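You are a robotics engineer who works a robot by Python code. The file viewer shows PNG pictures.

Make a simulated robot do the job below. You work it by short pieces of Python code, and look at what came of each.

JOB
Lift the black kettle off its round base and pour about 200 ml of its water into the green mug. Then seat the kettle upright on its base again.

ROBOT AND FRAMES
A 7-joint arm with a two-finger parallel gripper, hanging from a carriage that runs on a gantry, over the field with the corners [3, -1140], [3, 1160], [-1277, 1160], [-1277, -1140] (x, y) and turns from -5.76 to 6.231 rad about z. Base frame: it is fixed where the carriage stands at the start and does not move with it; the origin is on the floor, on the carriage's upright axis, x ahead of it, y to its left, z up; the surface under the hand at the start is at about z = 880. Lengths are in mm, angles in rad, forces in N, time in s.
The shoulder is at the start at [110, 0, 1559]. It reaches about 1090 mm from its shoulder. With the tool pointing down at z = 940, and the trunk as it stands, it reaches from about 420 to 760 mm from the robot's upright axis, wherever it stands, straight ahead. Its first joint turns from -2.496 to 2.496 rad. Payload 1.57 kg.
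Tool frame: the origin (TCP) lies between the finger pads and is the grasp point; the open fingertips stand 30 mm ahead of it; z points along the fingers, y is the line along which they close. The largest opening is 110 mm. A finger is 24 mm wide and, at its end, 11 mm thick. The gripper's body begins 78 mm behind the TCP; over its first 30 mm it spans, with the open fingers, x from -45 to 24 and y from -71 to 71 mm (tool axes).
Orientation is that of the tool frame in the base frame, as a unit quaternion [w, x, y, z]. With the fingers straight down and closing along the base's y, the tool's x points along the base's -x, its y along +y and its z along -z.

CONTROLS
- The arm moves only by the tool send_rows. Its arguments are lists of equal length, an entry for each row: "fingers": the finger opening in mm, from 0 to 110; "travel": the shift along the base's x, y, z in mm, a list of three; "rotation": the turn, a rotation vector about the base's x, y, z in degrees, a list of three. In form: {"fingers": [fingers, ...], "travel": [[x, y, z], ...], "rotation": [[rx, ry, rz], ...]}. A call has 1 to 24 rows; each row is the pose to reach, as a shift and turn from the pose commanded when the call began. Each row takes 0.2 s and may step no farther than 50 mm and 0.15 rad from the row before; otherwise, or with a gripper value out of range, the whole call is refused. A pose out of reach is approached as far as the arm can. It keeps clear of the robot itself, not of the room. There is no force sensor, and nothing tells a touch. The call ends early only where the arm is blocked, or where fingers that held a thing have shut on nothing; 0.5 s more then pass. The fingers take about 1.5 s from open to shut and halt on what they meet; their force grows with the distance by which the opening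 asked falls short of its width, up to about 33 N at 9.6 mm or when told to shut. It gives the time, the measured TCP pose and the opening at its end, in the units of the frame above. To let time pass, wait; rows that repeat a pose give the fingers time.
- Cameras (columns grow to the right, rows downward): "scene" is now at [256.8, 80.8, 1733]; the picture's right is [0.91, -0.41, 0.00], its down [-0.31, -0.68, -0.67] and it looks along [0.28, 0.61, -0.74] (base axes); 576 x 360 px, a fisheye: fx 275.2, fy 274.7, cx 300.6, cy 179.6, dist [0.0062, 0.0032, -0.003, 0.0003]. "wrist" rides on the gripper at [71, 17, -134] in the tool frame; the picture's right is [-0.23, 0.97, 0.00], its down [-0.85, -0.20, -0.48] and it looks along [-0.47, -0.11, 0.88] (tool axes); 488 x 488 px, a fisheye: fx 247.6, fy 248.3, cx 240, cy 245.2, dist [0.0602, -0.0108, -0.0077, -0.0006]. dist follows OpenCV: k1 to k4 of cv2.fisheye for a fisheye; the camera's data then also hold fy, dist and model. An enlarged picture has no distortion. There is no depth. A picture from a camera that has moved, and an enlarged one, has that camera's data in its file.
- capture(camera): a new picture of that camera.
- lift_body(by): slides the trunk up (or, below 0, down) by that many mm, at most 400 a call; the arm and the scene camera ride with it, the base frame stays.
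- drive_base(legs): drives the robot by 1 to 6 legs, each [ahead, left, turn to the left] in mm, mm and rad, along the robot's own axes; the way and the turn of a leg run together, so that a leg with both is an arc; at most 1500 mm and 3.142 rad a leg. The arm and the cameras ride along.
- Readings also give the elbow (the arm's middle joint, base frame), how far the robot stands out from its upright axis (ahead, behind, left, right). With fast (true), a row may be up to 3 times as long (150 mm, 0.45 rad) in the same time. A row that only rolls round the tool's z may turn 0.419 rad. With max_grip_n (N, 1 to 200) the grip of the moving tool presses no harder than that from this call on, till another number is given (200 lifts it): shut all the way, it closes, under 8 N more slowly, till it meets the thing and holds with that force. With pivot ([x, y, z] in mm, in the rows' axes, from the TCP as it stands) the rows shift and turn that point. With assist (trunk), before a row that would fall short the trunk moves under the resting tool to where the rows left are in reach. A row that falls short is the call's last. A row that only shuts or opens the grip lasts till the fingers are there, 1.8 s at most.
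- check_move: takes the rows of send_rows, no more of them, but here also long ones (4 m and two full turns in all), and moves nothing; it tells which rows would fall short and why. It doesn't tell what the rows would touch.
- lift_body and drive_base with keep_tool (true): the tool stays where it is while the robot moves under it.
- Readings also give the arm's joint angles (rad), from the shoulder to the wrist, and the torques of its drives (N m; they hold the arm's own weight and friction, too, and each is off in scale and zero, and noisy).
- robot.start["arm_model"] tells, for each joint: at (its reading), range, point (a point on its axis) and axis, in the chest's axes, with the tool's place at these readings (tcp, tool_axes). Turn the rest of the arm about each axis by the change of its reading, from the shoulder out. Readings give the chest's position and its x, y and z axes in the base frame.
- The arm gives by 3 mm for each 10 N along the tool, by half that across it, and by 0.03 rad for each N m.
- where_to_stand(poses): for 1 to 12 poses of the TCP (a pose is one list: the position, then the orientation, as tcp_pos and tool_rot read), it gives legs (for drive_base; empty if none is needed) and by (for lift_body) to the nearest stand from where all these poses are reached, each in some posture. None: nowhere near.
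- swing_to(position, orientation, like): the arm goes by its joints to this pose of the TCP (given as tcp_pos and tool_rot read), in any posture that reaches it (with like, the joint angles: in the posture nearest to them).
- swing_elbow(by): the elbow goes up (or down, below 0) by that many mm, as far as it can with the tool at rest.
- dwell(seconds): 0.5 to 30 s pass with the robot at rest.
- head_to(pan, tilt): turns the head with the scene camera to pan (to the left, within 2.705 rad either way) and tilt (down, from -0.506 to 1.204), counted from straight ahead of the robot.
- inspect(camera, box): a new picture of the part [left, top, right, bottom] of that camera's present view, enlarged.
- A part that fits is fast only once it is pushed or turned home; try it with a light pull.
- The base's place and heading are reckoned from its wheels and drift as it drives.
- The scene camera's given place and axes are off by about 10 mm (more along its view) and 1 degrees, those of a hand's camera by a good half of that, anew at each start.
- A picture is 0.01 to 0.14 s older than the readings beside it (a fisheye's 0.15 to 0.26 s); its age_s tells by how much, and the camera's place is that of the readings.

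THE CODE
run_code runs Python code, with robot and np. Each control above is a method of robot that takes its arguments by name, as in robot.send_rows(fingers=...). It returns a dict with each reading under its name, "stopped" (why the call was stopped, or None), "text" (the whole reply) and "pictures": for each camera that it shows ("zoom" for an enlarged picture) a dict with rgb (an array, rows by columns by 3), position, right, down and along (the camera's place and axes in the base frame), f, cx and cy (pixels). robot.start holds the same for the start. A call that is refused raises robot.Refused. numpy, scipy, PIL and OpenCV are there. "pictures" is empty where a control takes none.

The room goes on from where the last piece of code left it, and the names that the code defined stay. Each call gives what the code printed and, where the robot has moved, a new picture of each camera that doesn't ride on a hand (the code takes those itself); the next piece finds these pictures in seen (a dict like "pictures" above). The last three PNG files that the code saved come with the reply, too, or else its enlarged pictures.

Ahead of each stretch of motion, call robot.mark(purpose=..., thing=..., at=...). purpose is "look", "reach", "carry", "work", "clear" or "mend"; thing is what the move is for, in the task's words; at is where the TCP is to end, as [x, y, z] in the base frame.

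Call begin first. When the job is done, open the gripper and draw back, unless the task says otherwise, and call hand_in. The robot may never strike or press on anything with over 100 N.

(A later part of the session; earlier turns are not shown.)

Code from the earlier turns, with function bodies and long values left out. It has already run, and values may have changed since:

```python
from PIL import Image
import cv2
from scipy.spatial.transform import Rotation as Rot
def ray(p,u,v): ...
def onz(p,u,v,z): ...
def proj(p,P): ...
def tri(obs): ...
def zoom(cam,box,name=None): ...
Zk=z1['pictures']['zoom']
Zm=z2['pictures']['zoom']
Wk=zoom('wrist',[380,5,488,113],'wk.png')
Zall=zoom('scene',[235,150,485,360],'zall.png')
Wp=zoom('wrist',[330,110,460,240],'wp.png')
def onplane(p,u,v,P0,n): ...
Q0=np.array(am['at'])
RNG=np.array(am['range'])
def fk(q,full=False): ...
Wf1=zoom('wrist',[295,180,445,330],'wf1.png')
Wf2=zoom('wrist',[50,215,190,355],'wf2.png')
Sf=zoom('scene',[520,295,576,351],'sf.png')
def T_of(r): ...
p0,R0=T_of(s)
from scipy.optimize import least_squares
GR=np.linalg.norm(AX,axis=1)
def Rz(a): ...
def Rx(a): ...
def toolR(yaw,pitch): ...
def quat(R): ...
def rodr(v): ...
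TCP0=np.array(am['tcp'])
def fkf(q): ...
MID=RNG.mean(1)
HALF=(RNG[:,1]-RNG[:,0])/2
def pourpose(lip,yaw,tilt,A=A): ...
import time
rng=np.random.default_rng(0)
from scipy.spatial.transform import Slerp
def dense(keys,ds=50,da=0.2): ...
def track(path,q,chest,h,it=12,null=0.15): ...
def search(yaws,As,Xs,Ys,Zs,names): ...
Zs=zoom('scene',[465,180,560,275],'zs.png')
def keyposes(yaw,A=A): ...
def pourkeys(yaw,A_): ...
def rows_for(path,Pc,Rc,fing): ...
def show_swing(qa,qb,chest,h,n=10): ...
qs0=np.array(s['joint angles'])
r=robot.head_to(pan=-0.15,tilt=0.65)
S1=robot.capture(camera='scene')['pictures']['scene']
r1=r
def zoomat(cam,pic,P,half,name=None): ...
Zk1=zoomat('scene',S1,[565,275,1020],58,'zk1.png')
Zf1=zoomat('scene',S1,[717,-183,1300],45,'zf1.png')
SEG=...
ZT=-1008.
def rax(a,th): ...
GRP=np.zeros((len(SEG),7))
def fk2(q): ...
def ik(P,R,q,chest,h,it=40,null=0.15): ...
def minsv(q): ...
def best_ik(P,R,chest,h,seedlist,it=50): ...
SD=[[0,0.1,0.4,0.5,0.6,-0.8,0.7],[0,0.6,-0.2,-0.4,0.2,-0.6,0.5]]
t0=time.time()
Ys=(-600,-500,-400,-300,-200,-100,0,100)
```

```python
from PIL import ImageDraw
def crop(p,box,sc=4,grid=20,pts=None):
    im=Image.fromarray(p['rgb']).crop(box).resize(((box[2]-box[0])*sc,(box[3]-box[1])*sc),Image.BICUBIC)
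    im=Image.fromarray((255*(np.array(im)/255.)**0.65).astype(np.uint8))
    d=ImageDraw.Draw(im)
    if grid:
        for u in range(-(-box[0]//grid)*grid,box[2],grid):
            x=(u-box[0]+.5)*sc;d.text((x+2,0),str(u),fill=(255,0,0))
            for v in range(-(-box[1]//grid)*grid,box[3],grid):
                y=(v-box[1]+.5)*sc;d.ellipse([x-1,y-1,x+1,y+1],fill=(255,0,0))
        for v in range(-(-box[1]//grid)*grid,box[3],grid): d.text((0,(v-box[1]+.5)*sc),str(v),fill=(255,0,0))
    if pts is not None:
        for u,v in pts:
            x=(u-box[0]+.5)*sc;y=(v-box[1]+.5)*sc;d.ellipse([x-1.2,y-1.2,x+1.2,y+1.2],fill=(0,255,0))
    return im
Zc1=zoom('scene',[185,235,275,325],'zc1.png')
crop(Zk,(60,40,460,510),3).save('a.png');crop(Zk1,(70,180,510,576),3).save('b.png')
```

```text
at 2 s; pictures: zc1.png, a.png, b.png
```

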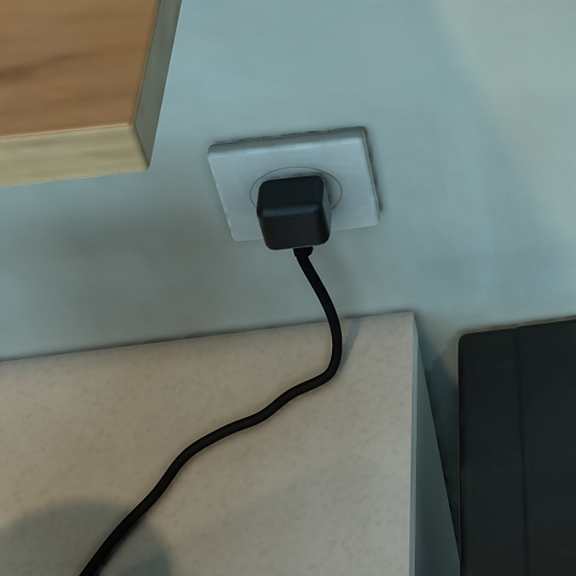

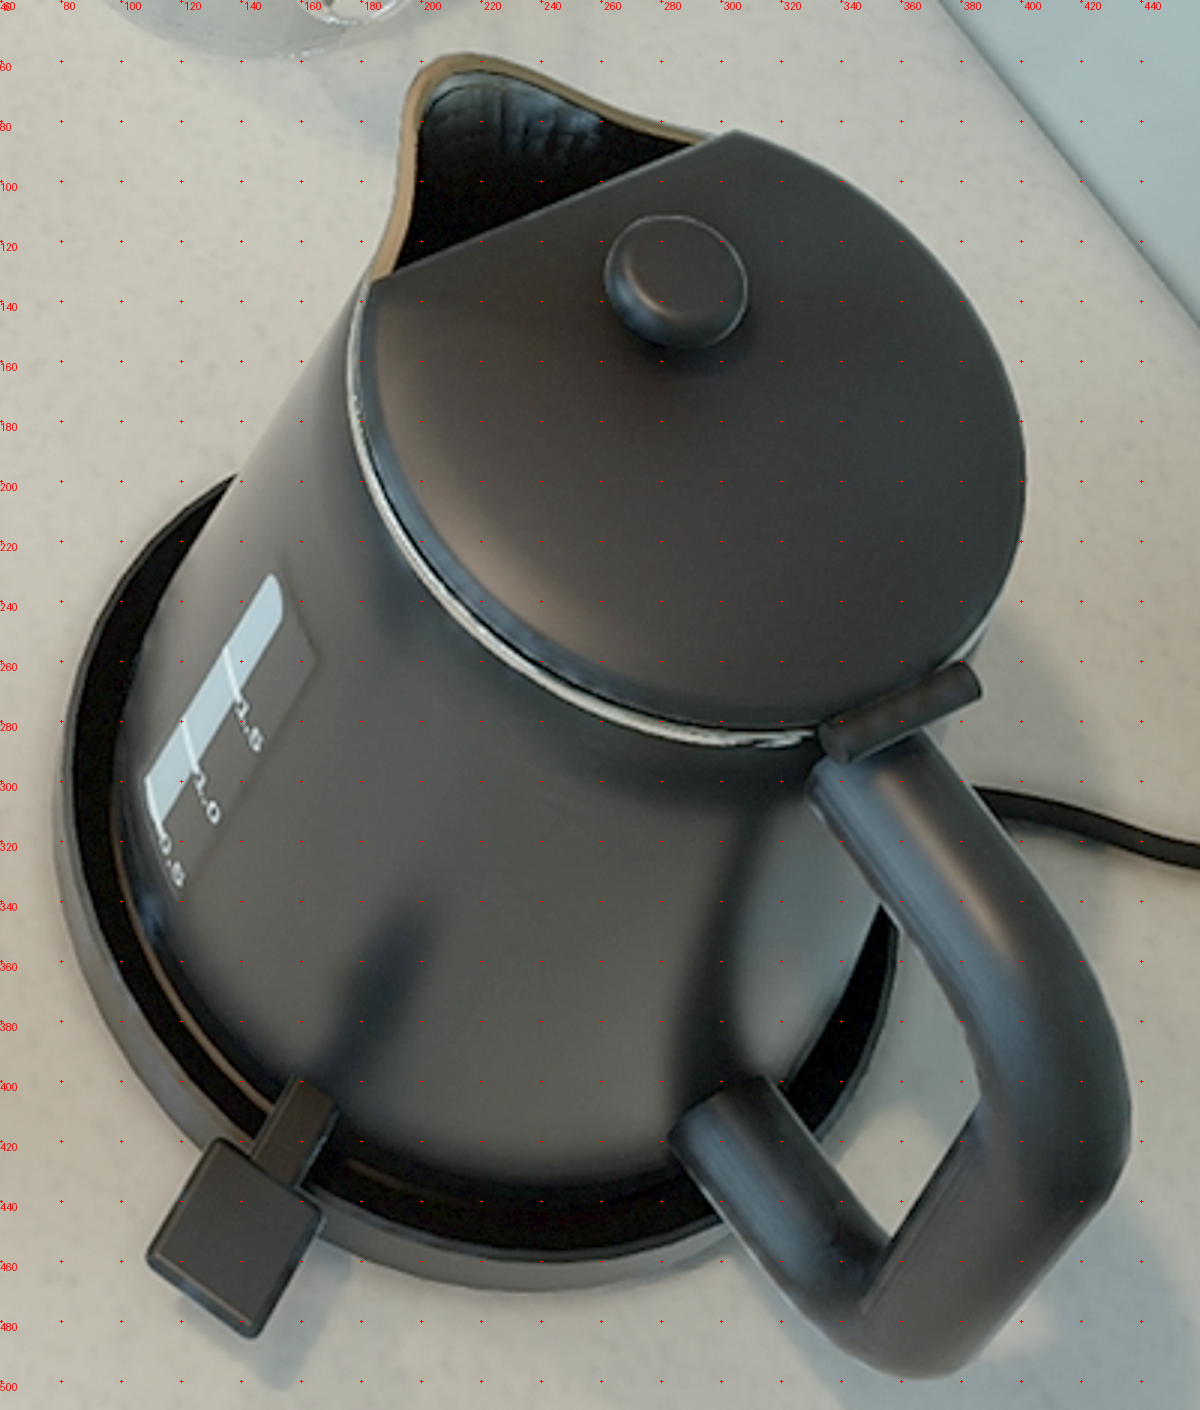

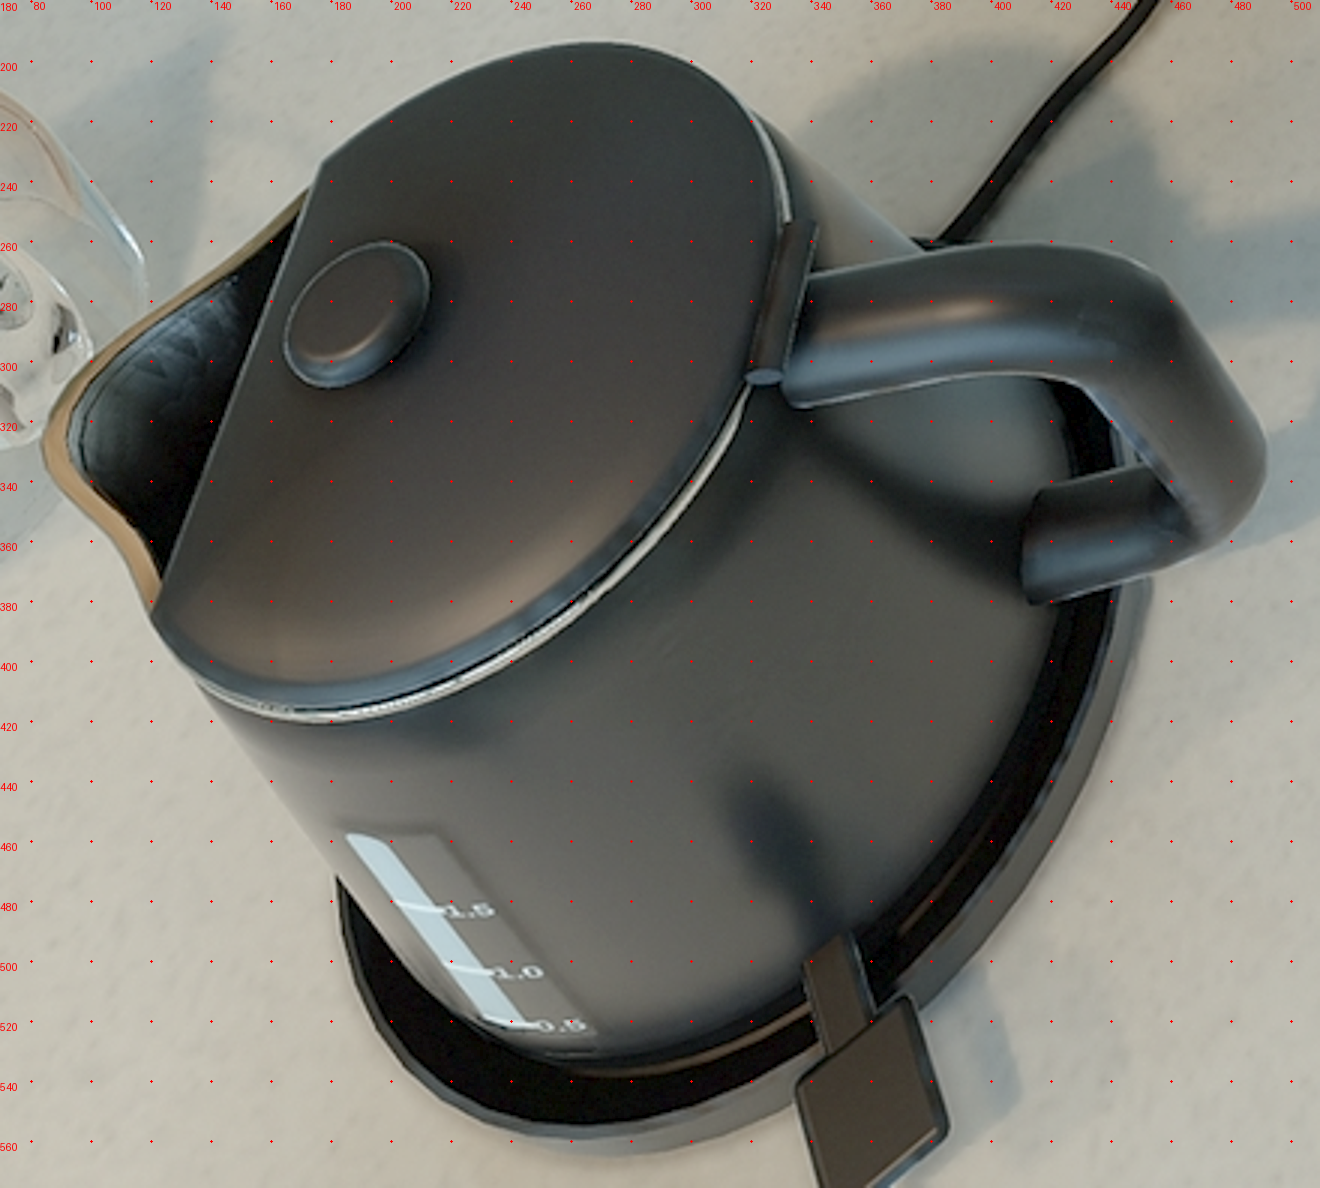

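```python
CAL={'s':np.zeros(6),'w':np.zeros(6)}
def cor(p,c):
    if isinstance(c,str): c=CAL[c]
    M=np.array([p['right'],p['down'],p['along']]).T
    U,_,Vt=np.linalg.svd(M);M=U@Vt
    M2=M@rodr(c[3:]);q=dict(p);q['position']=np.array(p['position'])+M@c[:3]
    q['right'],q['down'],q['along']=M2.T;return q
OBS={'cc':[('s',Zall,426,343),('s',Zc1,413,311),('w',Wp,85,304)],
'sh':[('s',Zs,142,330),('s',Zc1,132,124)],'shb':[('s',Zs,116,348),('s',Zc1,148,170)],
'lidn':[('s',Zk,183.5,133.5),('s',Zk1,121,385)],'lidf':[('s',Zk,305,83.5),('s',Zk1,177.5,233.5)],
'p1':[('s',Zk,131.5,418.5),('s',Zk1,334.5,540),('w',Wk,196,194)],'p2':[('s',Zk,167.5,442),('s',Zk1,372,511),('w',Wk,166,223)],
'p3':[('s',Zk,143.5,481.5),('s',Zk1,383,556),('w',Wk,158,188)],'p4':[('s',Zk,111,457),('w',Wk,188,157)],
'hn':[('s',Zk,337,288),('s',Zk1,324,305),('w',Wk,468,138)],'hf':[('s',Zk,384,265),('s',Zk1,337,254),('w',Wk,423,226)],
'knob':[('s',Zk,286,130),('s',Zk1,187,281)],'g15':[('s',Zk,134,255),('s',Zk1,201,480)],'g10':[('s',Zk,120,280),('s',Zk1,217,501)],
'so1':[('s',Zc1,208,154),('s',Zall,441,242),('w',Wp,388,324)],'so2':[('s',Zc1,362,135),('s',Zall,490,296),('w',Wp,247,354)],'so3':[('s',Zc1,378,225),('s',Zall,459,314),('w',Wp,168,323)]}
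tp=lambda *a:p0+R0@np.array(a,float)
KN=[('s',Zf1,371,321,tp(-12,-55,30)),('s',Zf1,391,366,tp(12,-55,30)),('s',Sf,492,301,tp(-12,-55,30)),('s',Sf,482,320,tp(12,-55,30)),
('w',Wf1,52,163,tp(-12,55,30)),('w',Wf1,49,95,tp(12,55,30)),('w',Wf2,431,143,tp(-12,-55,30)),('w',Wf2,401,74,tp(12,-55,30))]
def bundle(OBS,KN):
    names=list(OBS);X0=np.concatenate([tri([o[1:] for o in OBS[n]])[0] for n in names])
    def f(x):
        c={'s':x[:6],'w':x[6:12]};r=list(x[:3]/[6,6,10])+list(x[3:6]/0.012)+list(x[6:9]/[4,4,6])+list(x[9:12]/0.007)
        for i,n in enumerate(names):
            X=x[12+3*i:15+3*i]
            for cam,p,u,v in OBS[n]:
                o,d=ray(cor(p,c[cam]),u,v);e=(X-o)-d*((X-o)@d);r+=list(e/(0.3+0.001*np.linalg.norm(X-o)))
        for cam,p,u,v,X in KN:
            o,d=ray(cor(p,c[cam]),u,v);e=(X-o)-d*((X-o)@d);r+=list(e/1.0)
        return np.array(r)
    sol=least_squares(f,np.r_[CAL['s'],CAL['w'],X0],loss='soft_l1',x_scale=np.r_[[1,1,1,.002,.002,.002]*2,np.ones(len(X0))])
    CAL['s'],CAL['w']=sol.x[:6],sol.x[6:12];print('cost',sol.cost,CAL['s'][:3],np.degrees(CAL['s'][3:]),CAL['w'][:3],np.degrees(CAL['w'][3:]))
    return {n:sol.x[12+3*i:15+3*i] for i,n in enumerate(names)}
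PTS=bundle(OBS,KN)
for n,X in PTS.items(): print(n,X.round(1),np.round(tri([(cor(p,c),u,v) for c,p,u,v in OBS[n]])[1],1))
```

```text
cost 17.607860756474185 [-2.127  4.081 10.72 ] [ 0.069  0.62  -1.527] [ 2.927 -2.162  9.946] [ 0.074 -0.019 -0.094]
cc [813.8  75.2 897.2] [3.6 2.3 1.4]
sh [ 570.2   95.4 1425.9] [0.4 0.4]
shb [ 567.5   94.5 1409.8] [0.3 0.3]
lidn [ 532.1  327.4 1114.6] [0.2 0.2]
lidf [ 611.1  325.6 1119. ] [0.2 0.2]
p1 [481.1 244.6 940. ] [0.5 0.3 0.2]
p2 [493.3 223.7 940.3] [0.6 0.5 0.1]
p3 [469.5 211.3 939.3] [0.2 0.3 0.2]
p4 [458.1 230.1 941.1] [0. 0.]
hn [ 557.   221.4 1118.5] [0.4 0.1 0.4]
hf [ 586.5  221.7 1116.5] [0.7 0.4 0.3]
knob [ 572.6  297.7 1140.2] [0. 0.]
g15 [ 505.1  307.5 1020.9] [0.1 0.1]
g10 [500.5 307.2 989.7] [0.4 0.4]
so1 [ 807.   167.8 1091.1] [0.6 0.6 0.6]
so2 [ 806.8   85.  1092.2] [1.7 1.4 0.4]
so3 [ 806.8   85.  1011.4] [1.6 1.7 0.3]
at 2 s; pictures: none, as the robot has not moved
```

```python
def fitcircle(obs,x0,fixz=None):
    def f(x):
        z=x[2] if fixz is None else fixz
        return [np.linalg.norm(onz(p,u,v,z)[:2]-x[:2])-x[3] for p,uvs in obs for u,v in uvs]+[1e-4*(x[2]-x0[2])]
    so=least_squares(f,x0);return so.x.round(1),np.std(so.fun).round(2)
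cZk,cZk1,cWk,cZm=cor(Zk,'s'),cor(Zk1,'s'),cor(Wk,'w'),cor(Zm,'s')
A_=lambda L:[(60+u/3-.5,40+v/3-.5) for u,v in L]
B_=lambda L:[(70+u/3-.5,180+v/3-.5) for u,v in L]
print('chrome',fitcircle([(cZk,A_([(352,360),(366,470),(420,570),(520,662),(620,717),(720,740),(800,739)])),(cZk1,B_([(230,700),(310,716),(440,692),(560,622),(660,527),(735,420),(785,205),(760,125)])),(cWk,[(416,262),(422,293),(452,310),(480,112)])],[570,283,1110,62]))
print('base rim',fitcircle([(cZk,A_([(200,503),(130,575),(82,670),(68,770),(80,880),(130,1000),(200,1100),(400,1228),(530,1256),(660,1238),(850,1090),(890,980)])),(cZk1,B_([(342,920),(385,1025),(470,1108),(590,1131),(720,1103),(960,920),(1050,780),(1105,650)])),(cWk,[(93,375),(100,412),(130,437),(175,432),(215,200),(130,280)])],[570,283,925,95]))
mugrim=[(237,116),(290,130),(325,168),(338,220),(325,272),(285,312),(235,325),(185,314),(150,277),(136,225),(148,172),(185,131)]
for z in (985,995,1005): print('mug',fitcircle([(cZm,mugrim)],[290,300,z,40],z))
print('mug near bottom',onz(cZm,247,382,901))
XH=572
cl=A_([(868,775),(920,850),(980,930),(1030,1000),(1055,1070),(1050,1150),(1010,1215),(960,1280),(915,1320),(850,1285),(790,1200),(728,1110)])
HC=np.array([onplane(cZk,u,v,[XH,0,0],[1,0,0]) for u,v in cl]);print(HC.round())
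cl=B_([(800,340),(900,325),(1000,308),(1080,312),(1135,345),(1180,400),(1210,460),(1170,510),(1100,532),(1035,547)])
print(np.array([onplane(cZk1,u,v,[XH,0,0],[1,0,0]) for u,v in cl]).round())
print('spout',onplane(cZk,*A_([(432,66)])[0],[XH,0,0],[1,0,0]),onplane(cZk1,*B_([(48,425)])[0],[XH,0,0],[1,0,0]))
for u,v in [(418,201),(360,222),(300,247),(200,296),(100,348)]: print(onplane(cWk,u,v,[XH,0,0],[1,0,0]).round())
```

```text
chrome (array([ 571.5,  283.8, 1112.6,   60. ]), np.float64(0.39))
base rim (array([572.7, 283.9, 921.4,  90.1]), np.float64(0.68))
mug (array([310.5, 325.9, 985. ,  40.9]), np.float64(0.52))
mug (array([309.8, 322.7, 995. ,  40.4]), np.float64(0.51))
mug (array([ 309.1,  319.4, 1005. ,   39.8]), np.float64(0.5))
mug near bottom [297.228 288.033 901.   ]
[[ 572.  220. 1093.]
 [ 572.  206. 1093.]
 [ 572.  190. 1095.]
 [ 572.  177. 1096.]
 [ 572.  168. 1090.]
 [ 572.  160. 1071.]
 [ 572.  157. 1044.]
 [ 572.  155. 1011.]
 [ 572.  156.  984.]
 [ 572.  167.  965.]
 [ 572.  185.  962.]
 [ 572.  204.  958.]]
[[ 572.  225. 1094.]
 [ 572.  204. 1095.]
 [ 572.  183. 1096.]
 [ 572.  168. 1088.]
 [ 572.  161. 1066.]
 [ 572.  158. 1031.]
 [ 572.  158.  992.]
 [ 572.  173.  963.]
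 [ 572.  191.  956.]
 [ 572.  208.  952.]]
spout [ 572.     366.735 1106.127] [ 572.     368.138 1105.401]
[ 572.  229. 1104.]
[ 572.  207. 1098.]
[ 572.  191. 1086.]
[ 572.  177. 1041.]
[572. 166. 963.]
at 2 s; pictures: none, as the robot has not moved
```

```python
A=20
TIP=np.array([572,211,1089.]);RG=toolR(0,A);G=TIP-30*RG[:,2]
LIP=np.array([572,367.5,1106])-G;MUG=np.array([310,323,995.])
def pourpose(lip,yaw,tilt):
    Rk=Rz(np.radians(yaw))@Rx(-np.radians(tilt));return np.array(lip)-Rk@LIP,Rk@RG
def pourkeys(yaw):
    d=Rz(np.radians(yaw))@[0,1,0]
    return [pourpose(MUG+60*d+[0,0,260],yaw*0,0),pourpose(MUG-25*d+[0,0,50],yaw,55),pourpose(MUG-20*d+[0,0,20],yaw,72),pourpose(MUG-20*d+[0,0,15],yaw,92)]
print(G,LIP)
SD=[[0,0.1,0.4,0.5,0.6,-0.8,0.7],[0,0.6,-0.2,-0.4,0.2,-0.6,0.5],[0.3,0.35,-0.5,-0.6,0.4,-0.8,0.26]]
Ys=(-300,-200,-100,0,100,200)
print(Ys)
for label,(P,R) in [('pre',(G-[0,80,-10],RG)),('grasp',(G,RG))]:
    print(label)
    for Z in (1300,1350,1400,1474):
        for X in (0,-100,-150,-200):
            b=[best_ik(P,R,np.array([X,Y,Z],float),0,SD[1:],35) for Y in Ys[:4]]
            print(Z,X,np.array([x[0] for x in b]).round(2),[int(x[2][:,2].min()) for x in b])
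for yaw in (0,20):
    print('pour',yaw)
    for Z in (1500,1560,1620):
        for X in (-300,-360,-420,-480):
            print(Z,X,np.array([max(best_ik(P,R,np.array([X,Y,Z],float),0,SD[:2],35)[0] for P,R in pourkeys(yaw)[1::2]) for Y in Ys]).round(2))
```

```text
[ 572.     182.809 1078.739] [  0.    184.691  27.261]
(-300, -200, -100, 0, 100, 200)
pre
1300 0 [1.65 1.37 1.3  1.08] [1042, 990, 994, 1004]
1300 -100 [0.66 0.81 0.8  0.89] [994, 997, 998, 1001]
1300 -150 [0.71 0.76 0.84 0.95] [999, 999, 999, 1001]
1300 -200 [1.12 1.06 1.15 1.38] [1019, 1015, 1015, 1020]
1350 0 [1.   1.05 1.   1.  ] [1009, 1005, 1009, 1009]
1350 -100 [0.69 0.75 0.83 0.93] [1001, 1002, 1004, 1004]
1350 -150 [0.84 0.82 0.9  1.15] [1008, 1003, 1004, 1009]
1350 -200 [1.33 1.27 1.38 1.56] [1026, 1020, 1019, 1026]
1400 0 [0.91 0.95 0.93 0.88] [1006, 1008, 1009, 1009]
1400 -100 [0.75 0.79 0.87 0.99] [1005, 1005, 1006, 1008]
1400 -150 [1.12 1.06 1.16 1.36] [1022, 1016, 1017, 1025]
1400 -200 [1.59 1.48 1.55 1.79] [1041, 1036, 1037, 1042]
1474 0 [0.71 0.76 0.84 0.95] [1009, 1009, 1009, 1009]
1474 -100 [1.16 1.09 1.22 1.39] [1028, 1020, 1021, 1032]
1474 -150 [1.53 1.48 1.65 1.79] [1048, 1042, 1043, 1049]
1474 -200 [1.94 1.93 2.02 2.17] [1068, 1076, 1065, 1070]
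grasp
1300 0 [1.   1.23 1.31 1.2 ] [999, 986, 983, 988]
1300 -100 [0.62 0.68 0.79 0.81] [988, 986, 987, 992]
1300 -150 [0.84 0.73 0.78 0.87] [997, 990, 990, 990]
1300 -200 [1.3  1.14 1.11 1.21] [1013, 1010, 1004, 1004]
1350 0 [0.93 1.   1.   1.  ] [993, 999, 999, 999]
1350 -100 [0.68 0.71 0.77 0.85] [993, 992, 993, 994]
1350 -150 [1.11 0.87 0.85 0.96] [1013, 999, 995, 998]
1350 -200 [1.63 1.35 1.31 1.46] [1028, 1017, 1013, 1014]
1400 0 [0.73 0.89 0.92 0.87] [992, 997, 999, 999]
1400 -100 [0.91 0.77 0.82 0.91] [1005, 996, 996, 997]
1400 -150 [1.34 1.15 1.12 1.25] [1026, 1013, 1009, 1012]
1400 -200 [1.85 1.6  1.52 1.74] [1044, 1033, 1029, 1030]
1474 0 [0.7  0.73 0.79 0.87] [998, 999, 999, 999]
1474 -100 [1.36 1.2  1.2  1.3 ] [1034, 1019, 1013, 1016]
1474 -150 [1.79 1.57 1.61 1.8 ] [1054, 1041, 1036, 1039]
1474 -200 [2.19 1.94 2.04 2.1 ] [1070, 1059, 1057, 1061]
pour 0
1500 -300 [0.92 0.83 1.13 1.3  1.35 1.45]
1500 -360 [1.42 0.83 0.88 0.99 1.34 1.42]
1500 -420 [1.83 1.26 0.84 0.84 0.84 0.89]
1500 -480 [2.31 1.8  1.42 0.98 1.01 1.39]
1560 -300 [0.9  0.82 1.   1.   1.   1.11]
1560 -360 [1.37 0.78 0.85 1.   1.06 1.22]
1560 -420 [1.8  1.22 0.78 0.79 0.84 0.89]
1560 -480 [2.3  1.79 1.3  0.93 1.12 1.65]
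1620 -300 [0.94 0.81 0.96 1.   1.   1.  ]
1620 -360 [1.37 0.74 0.81 0.97 1.   1.  ]
1620 -420 [1.89 1.24 0.71 0.74 0.79 1.07]
1620 -480 [2.4  1.77 1.29 1.02 1.2  1.61]
pour 20
1500 -300 [1.28 0.84 0.87 1.22 1.49 1.58]
1500 -360 [1.76 1.22 0.95 0.97 1.27 1.94]
1500 -420 [2.41 1.83 1.79 1.69 1.82 2.03]
1500 -480 [2.73 2.44 2.46 2.62 2.93 2.95]
1560 -300 [1.34 0.79 0.87 1.19 1.35 1.5 ]
1560 -360 [1.71 1.17 1.09 1.12 1.39 1.63]
1560 -420 [2.29 1.77 1.76 1.91 2.06 2.68]
1560 -480 [2.73 2.35 2.38 2.56 2.87 3.18]
1620 -300 [1.33 0.73 0.83 1.   1.   1.15]
1620 -360 [1.77 1.32 1.21 1.28 1.44 1.82]
1620 -420 [2.24 1.9  1.79 1.9  2.02 2.6 ]
1620 -480 [2.77 2.45 2.37 2.51 2.82 3.38]
at 2 s; pictures: none, as the robot has not moved
```

```python
KAX=np.array([572,284,0.])
def campos(base,h,Z,target):
    hp=np.array([base[0]+219*np.cos(h),base[1]+219*np.sin(h)]);d=np.array(target[:2])-hp;d/=np.linalg.norm(d)
    return np.r_[hp+85*d,Z+250]
def visible(cam,P,R,pts,zl=950):
    Rk=R@RG.T;out=[]
    for a in np.arange(-60,170,10):
        X=np.r_[MUG[:2]+36.5*np.array([np.cos(np.radians(a)),np.sin(np.radians(a))]),zl]
        Y=X+(cam-X)*(995-zl)/(cam[2]-zl)
        if np.linalg.norm(Y[:2]-MUG[:2])>35: out.append(' ');continue
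        L=X+np.outer(np.linspace(0.03,0.9,200),cam-X)
        K=(L-P)@Rk+G;rr=np.hypot(K[:,0]-572,K[:,1]-284)
        hit=((K[:,2]<1120)&(K[:,2]>910)&(rr<61+(1113-K[:,2])*.1))|((K[:,2]<1141)&(K[:,2]>1110)&(rr<25))|((K[:,2]<1110)&(K[:,2]>1070)&(np.abs(K[:,0]-572)<(375-K[:,1]))&(K[:,1]>325))
        arm=min(np.linalg.norm(L-p,axis=1).min() for p in list(pts)+[P-R[:,2]*110])<72
        out.append('k' if hit.any() else 'a' if arm else 'O')
    return ''.join(out)
for yaw in (0,12):
  for h in (0,0.5,0.8):
    for jy in (-50,25,100):
      bb=None
      for jx in (-330,-300,-270,-240):
        base=np.array([jx-110*np.cos(h),jy-110*np.sin(h)]);chest=np.r_[base,1560]
        sds=[np.array(x)+[h/2.46,0,0,0,0,0,0] for x in SD[:2]]
        b=[best_ik(P,R,chest,h,sds,40) for P,R in pourkeys(yaw)[1:]]
        m=max(x[0] for x in b)
        if bb is None or m<bb[0]: bb=(m,jx,base,b)
      m,jx,base,b=bb;cam=campos(base,h,1560,MUG)
      print(yaw,h,jx,jy,round(m,2),cam.round(),[visible(cam,*pourkeys(yaw)[i+1],b[i][2]) for i in (1,2)])
```

```text
0 0 -330 -50 0.78 [-151.   -1. 1810.] ['   kkkkkkkkkOOOOO      ', '   kkkkkkkkkkkOOO      ']
0 0 -330 25 0.78 [-147.   67. 1810.] ['   kkkkkkOOOOOOO       ', '   kkkkkkkkkkkOO       ']
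0 0 -330 100 0.8 [-143.  133. 1810.] ['  kkkkkkOOOOOOOO       ', '  kkkkkkkkkkkOOO       ']
0 0.5 -330 -50 0.78 [-161.   45. 1810.] ['   kkkkkkkOOOOOO       ', '   kkkkkkkkkkkOO       ']
0 0.5 -330 25 0.78 [-157.  112. 1810.] ['  kkkkkkOOOOOOOO       ', '  kkkkkkkkkkkOOO       ']
0 0.5 -330 100 0.8 [-153.  178. 1810.] [' kkkkkkOOOOOOOO        ', ' kkkkkkkkkkOOOO        ']
0 0.8 -330 -50 0.78 [-179.   68. 1810.] ['   kkkkkkOOOOOOO       ', '   kkkkkkkkkkOOO       ']
0 0.8 -330 25 0.78 [-175.  134. 1810.] ['  kkkkkOOOOOOOO        ', '  kkkkkkkkkkOOO        ']
0 0.8 -330 100 0.8 [-172.  199. 1810.] [' kkkkkOOOOOOOOO        ', ' kkkkkkkkkOOOOO        ']
12 0 -270 -50 0.79 [ -94.    3. 1810.] ['    kkkkkkOOOOOOO      ', '    kkkkkkkkkkkOO      ']
12 0 -270 25 0.84 [ -89.   70. 1810.] ['   kkkkkOOOOOOOOO      ', '   kkkkkkkkkkOOOO      ']
12 0 -270 100 0.93 [ -84.  136. 1810.] ['  kkkkkOOOOOOOOO       ', '  kkkkkkkkkOOOOO       ']
12 0.5 -270 -50 0.79 [-103.   49. 1810.] ['   kkkkkkOOOOOOOO      ', '   kkkkkkkkkkkOOO      ']
12 0.5 -270 25 0.83 [ -99.  116. 1810.] ['  kkkkkOOOOOOOOO       ', '  kkkkkkkkkkOOOO       ']
12 0.5 -270 100 0.93 [ -94.  181. 1810.] [' kkkkkOOOOOOOOOO       ', ' kkkkkkkkOOOOOOO       ']
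12 0.8 -270 -50 0.79 [-121.   71. 1810.] ['   kkkkkOOOOOOOO       ', '   kkkkkkkkkkOOO       ']
12 0.8 -270 25 0.83 [-116.  137. 1810.] ['  kkkkkOOOOOOOOO       ', '  kkkkkkkkkOOOOO       ']
12 0.8 -270 100 0.93 [-112.  202. 1810.] [' kkkkkOOOOOOOOO        ', ' kkkkkkkOOOOOOO        ']
at 2 s; pictures: none, as the robot has not moved
```

```python
def stand(jx,jy,h,Z): return (np.array([jx-110*np.cos(h),jy-110*np.sin(h),Z]),h)
def cur_stand(r): return (np.array(r['chest position']),float(np.arctan2(r['chest axes'][0][1],r['chest axes'][0][0])))
def emul(pose,st,cur):
    Rr=Rz(cur[1]-st[1]);return (cur[0]+Rr@(pose[0]-st[0]),Rr@pose[1])
def pourpath(yaw):
    d=Rz(np.radians(yaw))@[0,1,0]
    return [pourpose(MUG+20*d+[0,0,150],yaw*.6,35),pourpose(MUG-15*d+[0,0,50],yaw,60),pourpose(MUG-20*d+[0,0,20],yaw,72),pourpose(MUG-20*d+[0,0,15],yaw,82),pourpose(MUG-20*d+[0,0,15],yaw,92)]
C0=cur_stand(r1)
PRE=(np.array([572,120,1230.]),toolR(0,10))
for h in (0,0.5,0.8):
  for jy1,jy2 in ((0,100),(-50,70),(-100,20)):
    S1_=stand(0,jy1,h,1374);S1h=stand(0,jy1,h,1474);S2_=stand(-305,jy2,h,1540)
    seq=[PRE,emul(PRE,S1h,C0),emul((G,RG),S1_,C0),emul((G+[0,0,35],RG),S1_,C0)]+[emul(p,S2_,C0) for p in pourpath(5)]
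    print(h,jy1,jy2,robot.check_move(**rows_for(seq,p0,R0,60))['text'])
qs,es,ps=track(dense([(p0,R0),PRE],30,0.12),qs0,*C0,it=15,null=0.05)
for q,e,p in zip(qs,es,ps): print(((q-MID)/HALF).round(2),round(e,1),p[:,0].max().round(),p[9].round(),p[13].round())
```

```text
0 0 100 would fall short: row 1, 2, 3, 4, 5, 6 (row 1: joint 2, 6 at its end (1 is at the shoulder); short by 314.0 mm and 2.025 rad; another posture of the arm reaches the last pose; with assist the robot looks for a place from which the rows are in reach)
0 -50 70 would fall short: row 1, 2, 3, 4, 5, 6 (row 1: joint 2, 6 at its end (1 is at the shoulder); short by 314.0 mm and 2.025 rad; another posture of the arm reaches the last pose; with assist the robot looks for a place from which the rows are in reach)
0 -100 20 would fall short: row 1, 2, 3, 4, 5, 6 (row 1: joint 2, 6 at its end (1 is at the shoulder); short by 314.0 mm and 2.025 rad; another posture of the arm reaches the last pose; with assist the robot looks for a place from which the rows are in reach)
0.5 0 100 would fall short: row 1, 2, 3, 4, 5, 6 (row 1: joint 2, 6 at its end (1 is at the shoulder); short by 314.0 mm and 2.025 rad; another posture of the arm reaches the last pose; with assist the robot looks for a place from which the rows are in reach)
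0.5 -50 70 would fall short: row 1, 2, 3, 4, 5, 6 (row 1: joint 2, 6 at its end (1 is at the shoulder); short by 314.0 mm and 2.025 rad; another posture of the arm reaches the last pose; with assist the robot looks for a place from which the rows are in reach)
0.5 -100 20 would fall short: row 1, 2, 3, 4, 5, 6 (row 1: joint 2, 6 at its end (1 is at the shoulder); short by 314.0 mm and 2.025 rad; another posture of the arm reaches the last pose; with assist the robot looks for a place from which the rows are in reach)
0.8 0 100 would fall short: row 1, 2, 3, 4, 5 (row 1: joint 2, 6 at its end (1 is at the shoulder); short by 314.0 mm and 2.025 rad; another posture of the arm reaches the last pose; with assist the robot looks for a place from which the rows are in reach)
0.8 -50 70 would fall short: row 1, 2, 3, 4, 5 (row 1: joint 2, 6 at its end (1 is at the shoulder); short by 314.0 mm and 2.025 rad; another posture of the arm reaches the last pose; with assist the robot looks for a place from which the rows are in reach)
0.8 -100 20 would fall short: row 1, 2, 3, 4, 5 (row 1: joint 2, 6 at its end (1 is at the shoulder); short by 314.0 mm and 2.025 rad; another posture of the arm reaches the last pose; with assist the robot looks for a place from which the rows are in reach)
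[ 0.39  0.99 -0.68 -0.23  0.1  -1.   -0.  ] 0.0 717.0 [ 502. -180. 1526.] [ 717. -183. 1518.]
[ 0.37  1.   -0.61 -0.29  0.12 -1.    0.01] 7.8 724.0 [ 510. -180. 1530.] [ 724. -185. 1510.]
[ 0.35  1.   -0.56 -0.33  0.14 -1.    0.03] 20.3 729.0 [ 516. -182. 1528.] [ 729. -187. 1497.]
[ 0.34  1.   -0.52 -0.36  0.16 -1.    0.05] 30.2 732.0 [ 520. -184. 1525.] [ 732. -189. 1484.]
[ 0.33  1.   -0.49 -0.4   0.19 -1.    0.06] 37.3 732.0 [ 522. -188. 1521.] [ 732. -190. 1471.]
[ 0.33  1.   -0.48 -0.43  0.21 -1.    0.08] 41.5 731.0 [ 524. -192. 1516.] [ 731. -192. 1457.]
[ 0.33  1.   -0.47 -0.46  0.24 -1.    0.1 ] 42.6 729.0 [ 524. -196. 1511.] [ 729. -192. 1444.]
[ 0.33  1.   -0.46 -0.5   0.26 -1.    0.12] 40.8 726.0 [ 524. -200. 1505.] [ 726. -193. 1430.]
[ 0.33  1.   -0.45 -0.54  0.29 -1.    0.14] 36.4 723.0 [ 524. -204. 1499.] [ 723. -193. 1415.]
[ 0.32  1.   -0.44 -0.58  0.31 -1.    0.15] 29.6 719.0 [ 525. -206. 1493.] [ 719. -193. 1400.]
[ 0.31  1.   -0.41 -0.62  0.33 -1.    0.16] 21.1 715.0 [ 527. -208. 1486.] [ 715. -193. 1382.]
[ 0.3   1.   -0.37 -0.68  0.34 -1.    0.17] 11.4 710.0 [ 529. -209. 1479.] [ 710. -192. 1363.]
[ 0.28  1.   -0.3  -0.74  0.35 -1.    0.17] 1.2 705.0 [ 533. -208. 1471.] [ 705. -190. 1342.]
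[ 0.31  0.99 -0.42 -0.77  0.39 -0.98  0.18] 0.0 692.0 [ 525. -211. 1456.] [ 692. -185. 1320.]
[ 0.35  0.99 -0.53 -0.81  0.44 -0.97  0.18] 0.0 676.0 [ 516. -211. 1442.] [ 676. -177. 1297.]
[ 0.38  0.99 -0.65 -0.85  0.49 -0.95  0.19] 0.0 658.0 [ 506. -208. 1426.] [ 658. -168. 1274.]
[ 0.42  0.99 -0.78 -0.87  0.54 -0.94  0.19] 0.0 639.0 [ 493. -203. 1409.] [ 639. -156. 1252.]
[ 0.46  0.99 -0.92 -0.89  0.6  -0.94  0.2 ] 0.0 618.0 [ 477. -195. 1391.] [ 618. -143. 1230.]
[ 0.47  1.   -1.   -0.95  0.65 -0.95  0.19] 2.8 597.0 [ 470. -181. 1379.] [ 597. -127. 1208.]
[ 0.45  1.   -1.   -1.    0.67 -0.96  0.19] 23.5 591.0 [ 474. -169. 1372.] [ 591. -114. 1196.]
at 2 s; pictures: scene
```

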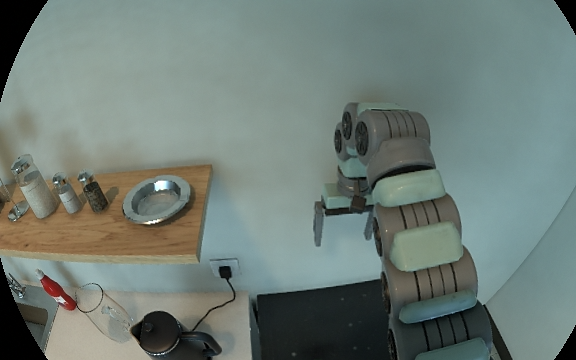

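```python
def jpath(qa,qb,st,n):
    out=[]
    for t in np.linspace(0,1,n+1)[1:]:
        p,Rt,pts,J=fk2(qa+(qb-qa)*t);out.append((Rz(st[1])@p+st[0],Rz(st[1])@Rt,(Rz(st[1])@pts.T).T+st[0]))
    return out
PRE=(G+[0,-60,45],toolR(0,15))
for h in (0.8,):
  for jx1,jy1,jy2 in ((0,0,100),(0,-50,100),(0,-100,100)):
    S1_=stand(jx1,jy1,h,1374);S2_=stand(-305,jy2,h,1540)
    c,qp,pts=best_ik(*PRE,*S1_,[np.array(SD[2])+[h/2.46,0,0,0,0,0,0]],150)
    print(jy1,round(c,2),((qp-MID)/HALF).round(2))
    jp=jpath(qs0,qp,C0,10)
    seq=[x[:2] for x in jp]+[emul((G,RG),S1_,C0),emul((G+[0,0,35],RG),S1_,C0)]+[emul(p,S2_,C0) for p in pourpath(5)]
    print(robot.check_move(**rows_for(seq,p0,R0,60))['text'])
    qs,es,ps=track(dense(seq[9:],60,0.25),qp,*C0,it=15,null=0.05)
    for q,e in zip(qs,es): print('    ',((q-MID)/HALF).round(2),round(e,1),round(minsv(q),2))
for P,R,pts in jp: print(P.round(),R[:,2].round(2),pts[:,0].max().round())
```

```text
0 0.91 [ 0.68  0.38 -0.52 -0.23  0.49 -0.91  0.47]
every row is in reach
     [ 0.68  0.38 -0.52 -0.22  0.49 -0.91  0.47] 0.0 0.14
     [ 0.64  0.37 -0.45 -0.25  0.51 -0.9   0.44] 0.0 0.13
     [ 0.57  0.38 -0.34 -0.3   0.55 -0.89  0.4 ] 0.0 0.11
     [ 0.63  0.35 -0.5  -0.24  0.52 -0.87  0.44] 0.0 0.13
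     [ 0.62  0.43 -0.41 -0.25  0.49 -0.89  0.45] 0.0 0.13
     [ 0.58  0.53 -0.29 -0.28  0.46 -0.91  0.45] 0.0 0.11
     [ 0.51  0.63 -0.09 -0.35  0.42 -0.93  0.43] 0.0 0.05
     [ 0.57  0.62 -0.31 -0.26  0.34 -0.89  0.47] 0.0 0.11
     [ 0.6   0.62 -0.46 -0.22  0.26 -0.87  0.5 ] 0.0 0.15
     [ 0.62  0.62 -0.65 -0.18  0.17 -0.85  0.55] 0.0 0.18
     [ 0.61  0.65 -0.75 -0.18  0.12 -0.85  0.6 ] 0.0 0.2
     [ 0.57  0.7  -0.78 -0.19  0.07 -0.86  0.64] 0.0 0.21
-50 0.87 [ 0.68  0.33 -0.59 -0.19  0.47 -0.87  0.48]
every row is in reach
     [ 0.67  0.33 -0.58 -0.18  0.47 -0.87  0.48] 0.0 0.14
     [ 0.62  0.33 -0.5  -0.21  0.5  -0.86  0.44] 0.0 0.13
     [ 0.55  0.35 -0.38 -0.27  0.55 -0.85  0.4 ] 0.0 0.11
     [ 0.6   0.32 -0.52 -0.2   0.51 -0.83  0.44] 0.0 0.13
     [ 0.61  0.4  -0.45 -0.21  0.48 -0.86  0.46] 0.0 0.14
     [ 0.58  0.51 -0.32 -0.25  0.45 -0.9   0.46] 0.0 0.12
     [ 0.51  0.63 -0.09 -0.34  0.42 -0.93  0.43] 0.0 0.05
     [ 0.57  0.61 -0.3  -0.25  0.34 -0.9   0.47] 0.0 0.11
     [ 0.59  0.61 -0.45 -0.2   0.26 -0.88  0.5 ] 0.0 0.14
     [ 0.62  0.61 -0.64 -0.16  0.17 -0.86  0.55] 0.0 0.18
     [ 0.61  0.64 -0.75 -0.16  0.11 -0.86  0.6 ] 0.0 0.19
     [ 0.56  0.68 -0.78 -0.17  0.07 -0.87  0.64] 0.0 0.2
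-100 0.84 [ 0.64  0.29 -0.6  -0.13  0.46 -0.84  0.48]
every row is in reach
     [ 0.64  0.29 -0.59 -0.12  0.46 -0.84  0.49] 0.0 0.15
     [ 0.58  0.31 -0.5  -0.17  0.5  -0.82  0.45] 0.0 0.14
     [ 0.51  0.34 -0.38 -0.25  0.56 -0.81  0.4 ] 0.0 0.12
     [ 0.56  0.31 -0.51 -0.18  0.52 -0.79  0.44] 0.0 0.13
     [ 0.58  0.35 -0.48 -0.17  0.48 -0.83  0.47] 0.0 0.14
     [ 0.59  0.42 -0.41 -0.19  0.46 -0.86  0.48] 0.0 0.14
     [ 0.57  0.51 -0.29 -0.23  0.45 -0.9   0.47] 0.0 0.12
     [ 0.51  0.62 -0.08 -0.34  0.42 -0.93  0.43] 0.0 0.05
     [ 0.57  0.6  -0.29 -0.24  0.34 -0.9   0.47] 0.0 0.11
     [ 0.59  0.6  -0.43 -0.18  0.26 -0.89  0.51] 0.0 0.14
     [ 0.61  0.59 -0.62 -0.13  0.17 -0.88  0.55] 0.0 0.17
     [ 0.6   0.62 -0.73 -0.12  0.1  -0.88  0.6 ] 0.0 0.19
     [ 0.56  0.66 -0.76 -0.13  0.06 -0.89  0.64] 0.0 0.2
[ 711. -180. 1251.] [ 0.01  0.18 -0.98] 709.0
[ 704. -172. 1223.] [ 0.03  0.36 -0.93] 699.0
[ 699. -164. 1203.] [ 0.08  0.52 -0.85] 686.0
[ 695. -159. 1192.] [ 0.14  0.66 -0.74] 671.0
[ 693. -158. 1189.] [ 0.22  0.77 -0.6 ] 654.0
[ 692. -163. 1191.] [ 0.32  0.84 -0.44] 636.0
[ 690. -176. 1198.] [ 0.42  0.86 -0.27] 617.0
[ 687. -195. 1207.] [ 0.53  0.85 -0.09] 596.0
[ 680. -223. 1216.] [0.62 0.78 0.09] 573.0
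[ 668. -256. 1224.] [0.69 0.67 0.26] 548.0
at 2 s; pictures: scene
```

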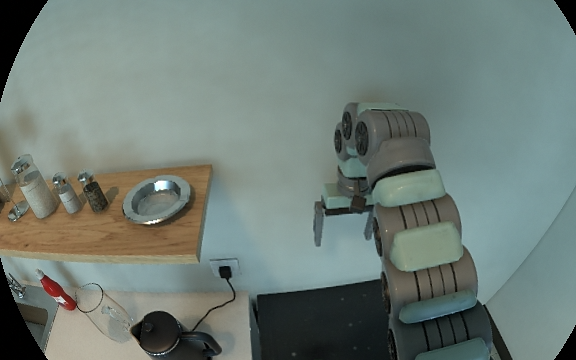

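```python
H=0.8
S1_=stand(0,-40,H,1374)
c,qp,pts=best_ik(*PRE,*S1_,[np.array(SD[2])+[H/2.46,0,0,0,0,0,0]],150)
def resample(fine,n,ramp=0.2,w=300):
    d=[0]
    for (Pa,Ra),(Pb,Rb) in zip(fine[:-1],fine[1:]):
        d.append(d[-1]+max(np.linalg.norm(Pb-Pa),w*Rot.from_matrix(Rb@Ra.T).magnitude(),1e-6))
    d=np.array(d);t=(np.arange(n)+.5)/n;v=np.minimum(1,np.minimum(t,1-t)/ramp);sN=np.cumsum(v)/v.sum()*d[-1]
    sN=np.clip(sN,0,d[-1]);sl=Slerp(d,Rot.from_matrix([x[1] for x in fine]));PP=np.array([x[0] for x in fine])
    return [(np.array([np.interp(x,d,PP[:,i]) for i in range(3)]),sl(x).as_matrix()) for x in sN]
def steps(path,P,R):
    a=[(P,R)]+path
    return max(np.linalg.norm(b[0]-c[0]) for b,c in zip(a[:-1],a[1:])),max(Rot.from_matrix(b[1]@c[1].T).magnitude() for b,c in zip(a[:-1],a[1:]))
fine=[(p0,R0)]+[x[:2] for x in jpath(qs0,qp,C0,40)]
path=resample(fine,24,0.12);print(steps(path,p0,R0))
rw=rows_for(path,p0,R0,[max(70,110-8*(i+1)) for i in range(24)])
ck=robot.check_move(**rw)['text'];print(ck)
if ck.startswith('every'):
    robot.mark(purpose='reach',thing='black kettle',at=[float(x) for x in G])
    r=robot.send_rows(**rw);print(r['text'],r['stopped']);print(path[-1][0],quat(path[-1][1]))
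    print(((np.array(r['joint angles'])-MID)/HALF).round(2),fk2(r['joint angles'])[0]+r['chest position'])
```

```text
(np.float64(17.314081245233012), 0.12903472629069845)
every row is in reach
time_s: 7.1
tcp_pos: [625.2, -299.7, 1226.0]
tool_rot: [-0.297, 0.564, 0.228, 0.736]
gripper_width: 69.7
joint angles: [1.637, 0.468, -0.368, -0.136, 1.628, -0.581, 0.927]
joint torques: [-1.35, 12.05, -0.43, 3.19, 1.73, -0.52, -0.29]
elbow: [278.3, -395.3, 1276.0]
joints allow a turn about the tool's z of: [2.269, -4.538]
trunk travel left (down, up): [-413.0, 182.0]
robot x, y, heading: [3.6, -1.2, 0.002]
stands out: [680.0, 140.0, 100.0, 546.0]
chest position: [0.8, 0.6, 1476.3]
chest axes: [[1.0, 0.0, 0.0001], [0.0, 1.0, -0.0001], [-0.0001, 0.0001, 1.0]]
head pan, tilt: [-0.148, 0.651] None
[ 624.908 -297.897 1223.639] [-0.2982447300650533, 0.5641071033426903, 0.2288514855416125, 0.7351600196638417]
[ 0.67  0.67 -0.59 -0.66  0.57 -0.85  0.31] [ 626.248 -299.201 1225.719]
at 7 s; pictures: scene
```

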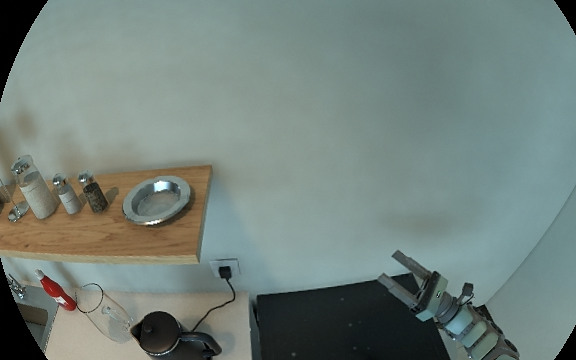

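```python
W1=robot.capture(camera='wrist')['pictures']['wrist'];rA=r
Wk1=zoomat('wrist',W1,[640,220,1010],70,'wk1.png')
Zf2=zoom('scene',[370,235,450,315]);
def leg_to(r,st):
    c,h=cur_stand(r);th=st[1]-h;d=Rz(-h-th/2)@np.r_[(st[0]-c)[:2],0]
    if abs(th)>1e-4: d*=(th/2)/np.sin(th/2)
    return [float(d[0]),float(d[1]),float(th)]
lg=leg_to(r,S1_);print(lg)
r=robot.drive_base(legs=[lg]);print(r['text'],r['stopped'])
r=robot.head_to(pan=-0.15,tilt=1.0);rB=r
S2=robot.capture(camera='scene')['pictures']['scene']
W2=robot.capture(camera='wrist')['pictures']['wrist'];Image.fromarray(W2['rgb']).save('w.png')
Zk2=zoomat('scene',S2,[572,270,1020],58,'zk2.png')
```

```text
[-121.06665765613337, -82.09121210143515, 0.8]
time_s: 9.6
tcp_pos: [573.4, 113.3, 1225.7]
tool_rot: [-0.558, 0.432, 0.428, 0.564]
gripper_width: 69.7
joint angles: [1.637, 0.468, -0.368, -0.136, 1.627, -0.583, 0.927]
joint torques: [-1.35, 12.91, -0.59, 3.78, 1.78, -0.53, -0.32]
elbow: [395.2, -202.3, 1275.5]
trunk travel left (down, up): [-414.0, 181.0]
robot x, y, heading: [-74.8, -121.0, 0.79]
stands out: [680.0, 140.0, 100.0, 546.0]
chest position: [-79.8, -120.2, 1475.7]
chest axes: [[0.7047, 0.7095, 0.0], [-0.7095, 0.7047, 0.0], [0.0, 0.0, 1.0]]
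head pan, tilt: [-0.148, 0.651] None
at 11 s; pictures: scene, wk1.png, w.png, zk2.png
```

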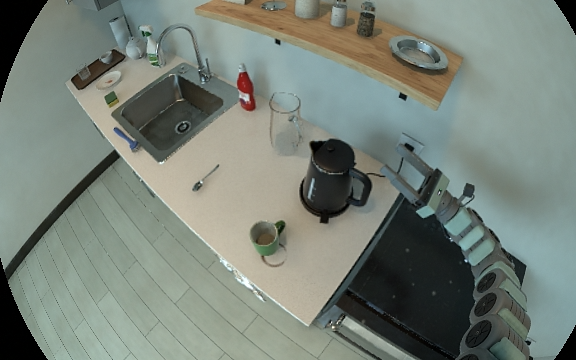

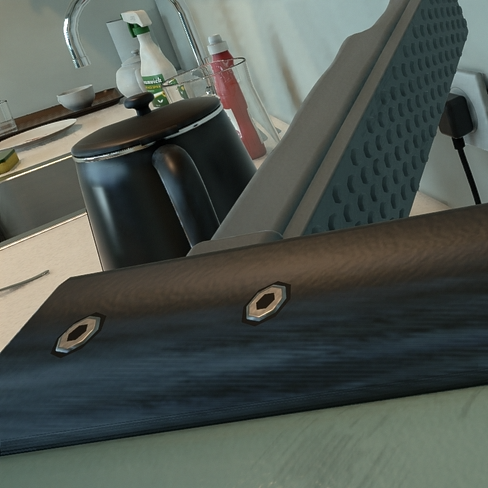

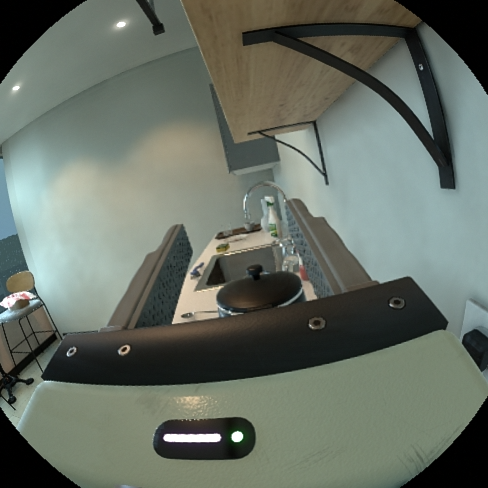

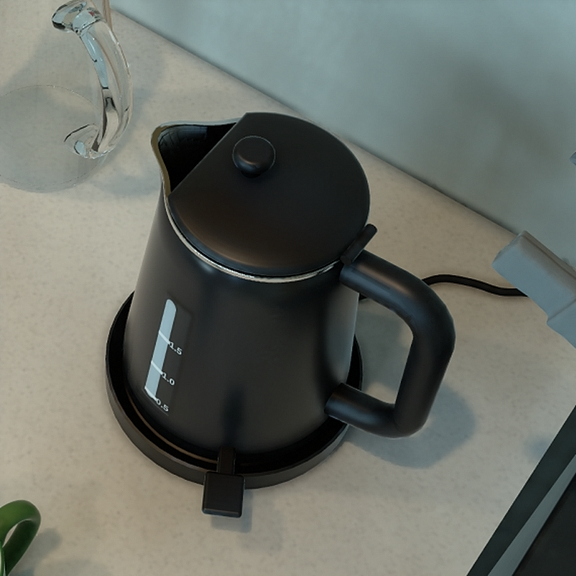

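```python
Zm2=zoomat('scene',S2,[315,315,950],26)
Zc2=zoomat('scene',S2,[740,120,1050],50)
Wk2=zoom('wrist',[205,240,315,330])
r=robot.lift_body(by=-100);print(r['text'],r['stopped']);rC=r
S3=robot.capture(camera='scene')['pictures']['scene']
W3=robot.capture(camera='wrist')['pictures']['wrist']
Zk3=zoomat('scene',S3,[572,255,1020],62)
Zm3=zoomat('scene',S3,[315,315,950],28)
Wk3=zoomat('wrist',W3,[572,230,1110],90)
def circ(c,rad,n=48): 
    a=np.linspace(0,2*np.pi,n,endpoint=False);return np.array(c)+rad*np.c_[np.cos(a),np.sin(a),0*a]
model=np.r_[circ([571.5,283.8,1112.6],60),circ([572.7,283.9,921.4],90.1),HC,[[572,367.5,1106]],[PTS[k] for k in ('knob','p1','p2','p3','p4','hn','hf','lidn','lidf')]]
crop(Zk3,(0,0,576,576),2,40,proj(cor(Zk3,'s'),model)).save('a.png')
crop(Wk3,(0,0,488,488),2,40,proj(cor(Wk3,'w'),model)).save('b.png')
crop(Zm3,(0,0,576,576),2,40,proj(cor(Zm3,'s'),circ(MUG,40.4))).save('c.png')
```

```text
time_s: 12.6
tcp_pos: [573.0, 111.4, 1125.2]
tool_rot: [-0.558, 0.432, 0.428, 0.565]
gripper_width: 69.7
joint angles: [1.632, 0.466, -0.363, -0.134, 1.623, -0.583, 0.927]
joint torques: [-1.07, 13.45, -0.28, 3.92, 1.81, -0.48, -0.3]
elbow: [393.0, -200.0, 1178.1]
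trunk travel left (down, up): [-314.0, 281.0]
robot x, y, heading: [-74.9, -121.1, 0.79]
stands out: [680.0, 140.0, 100.0, 546.0]
chest position: [-79.5, -120.9, 1376.7]
chest axes: [[0.7045, 0.7097, 0.0], [-0.7097, 0.7045, 0.0], [0.0, 0.0, 1.0]]
head pan, tilt: [-0.148, 1.0] None
at 13 s; pictures: scene, a.png, b.png, c.png
```

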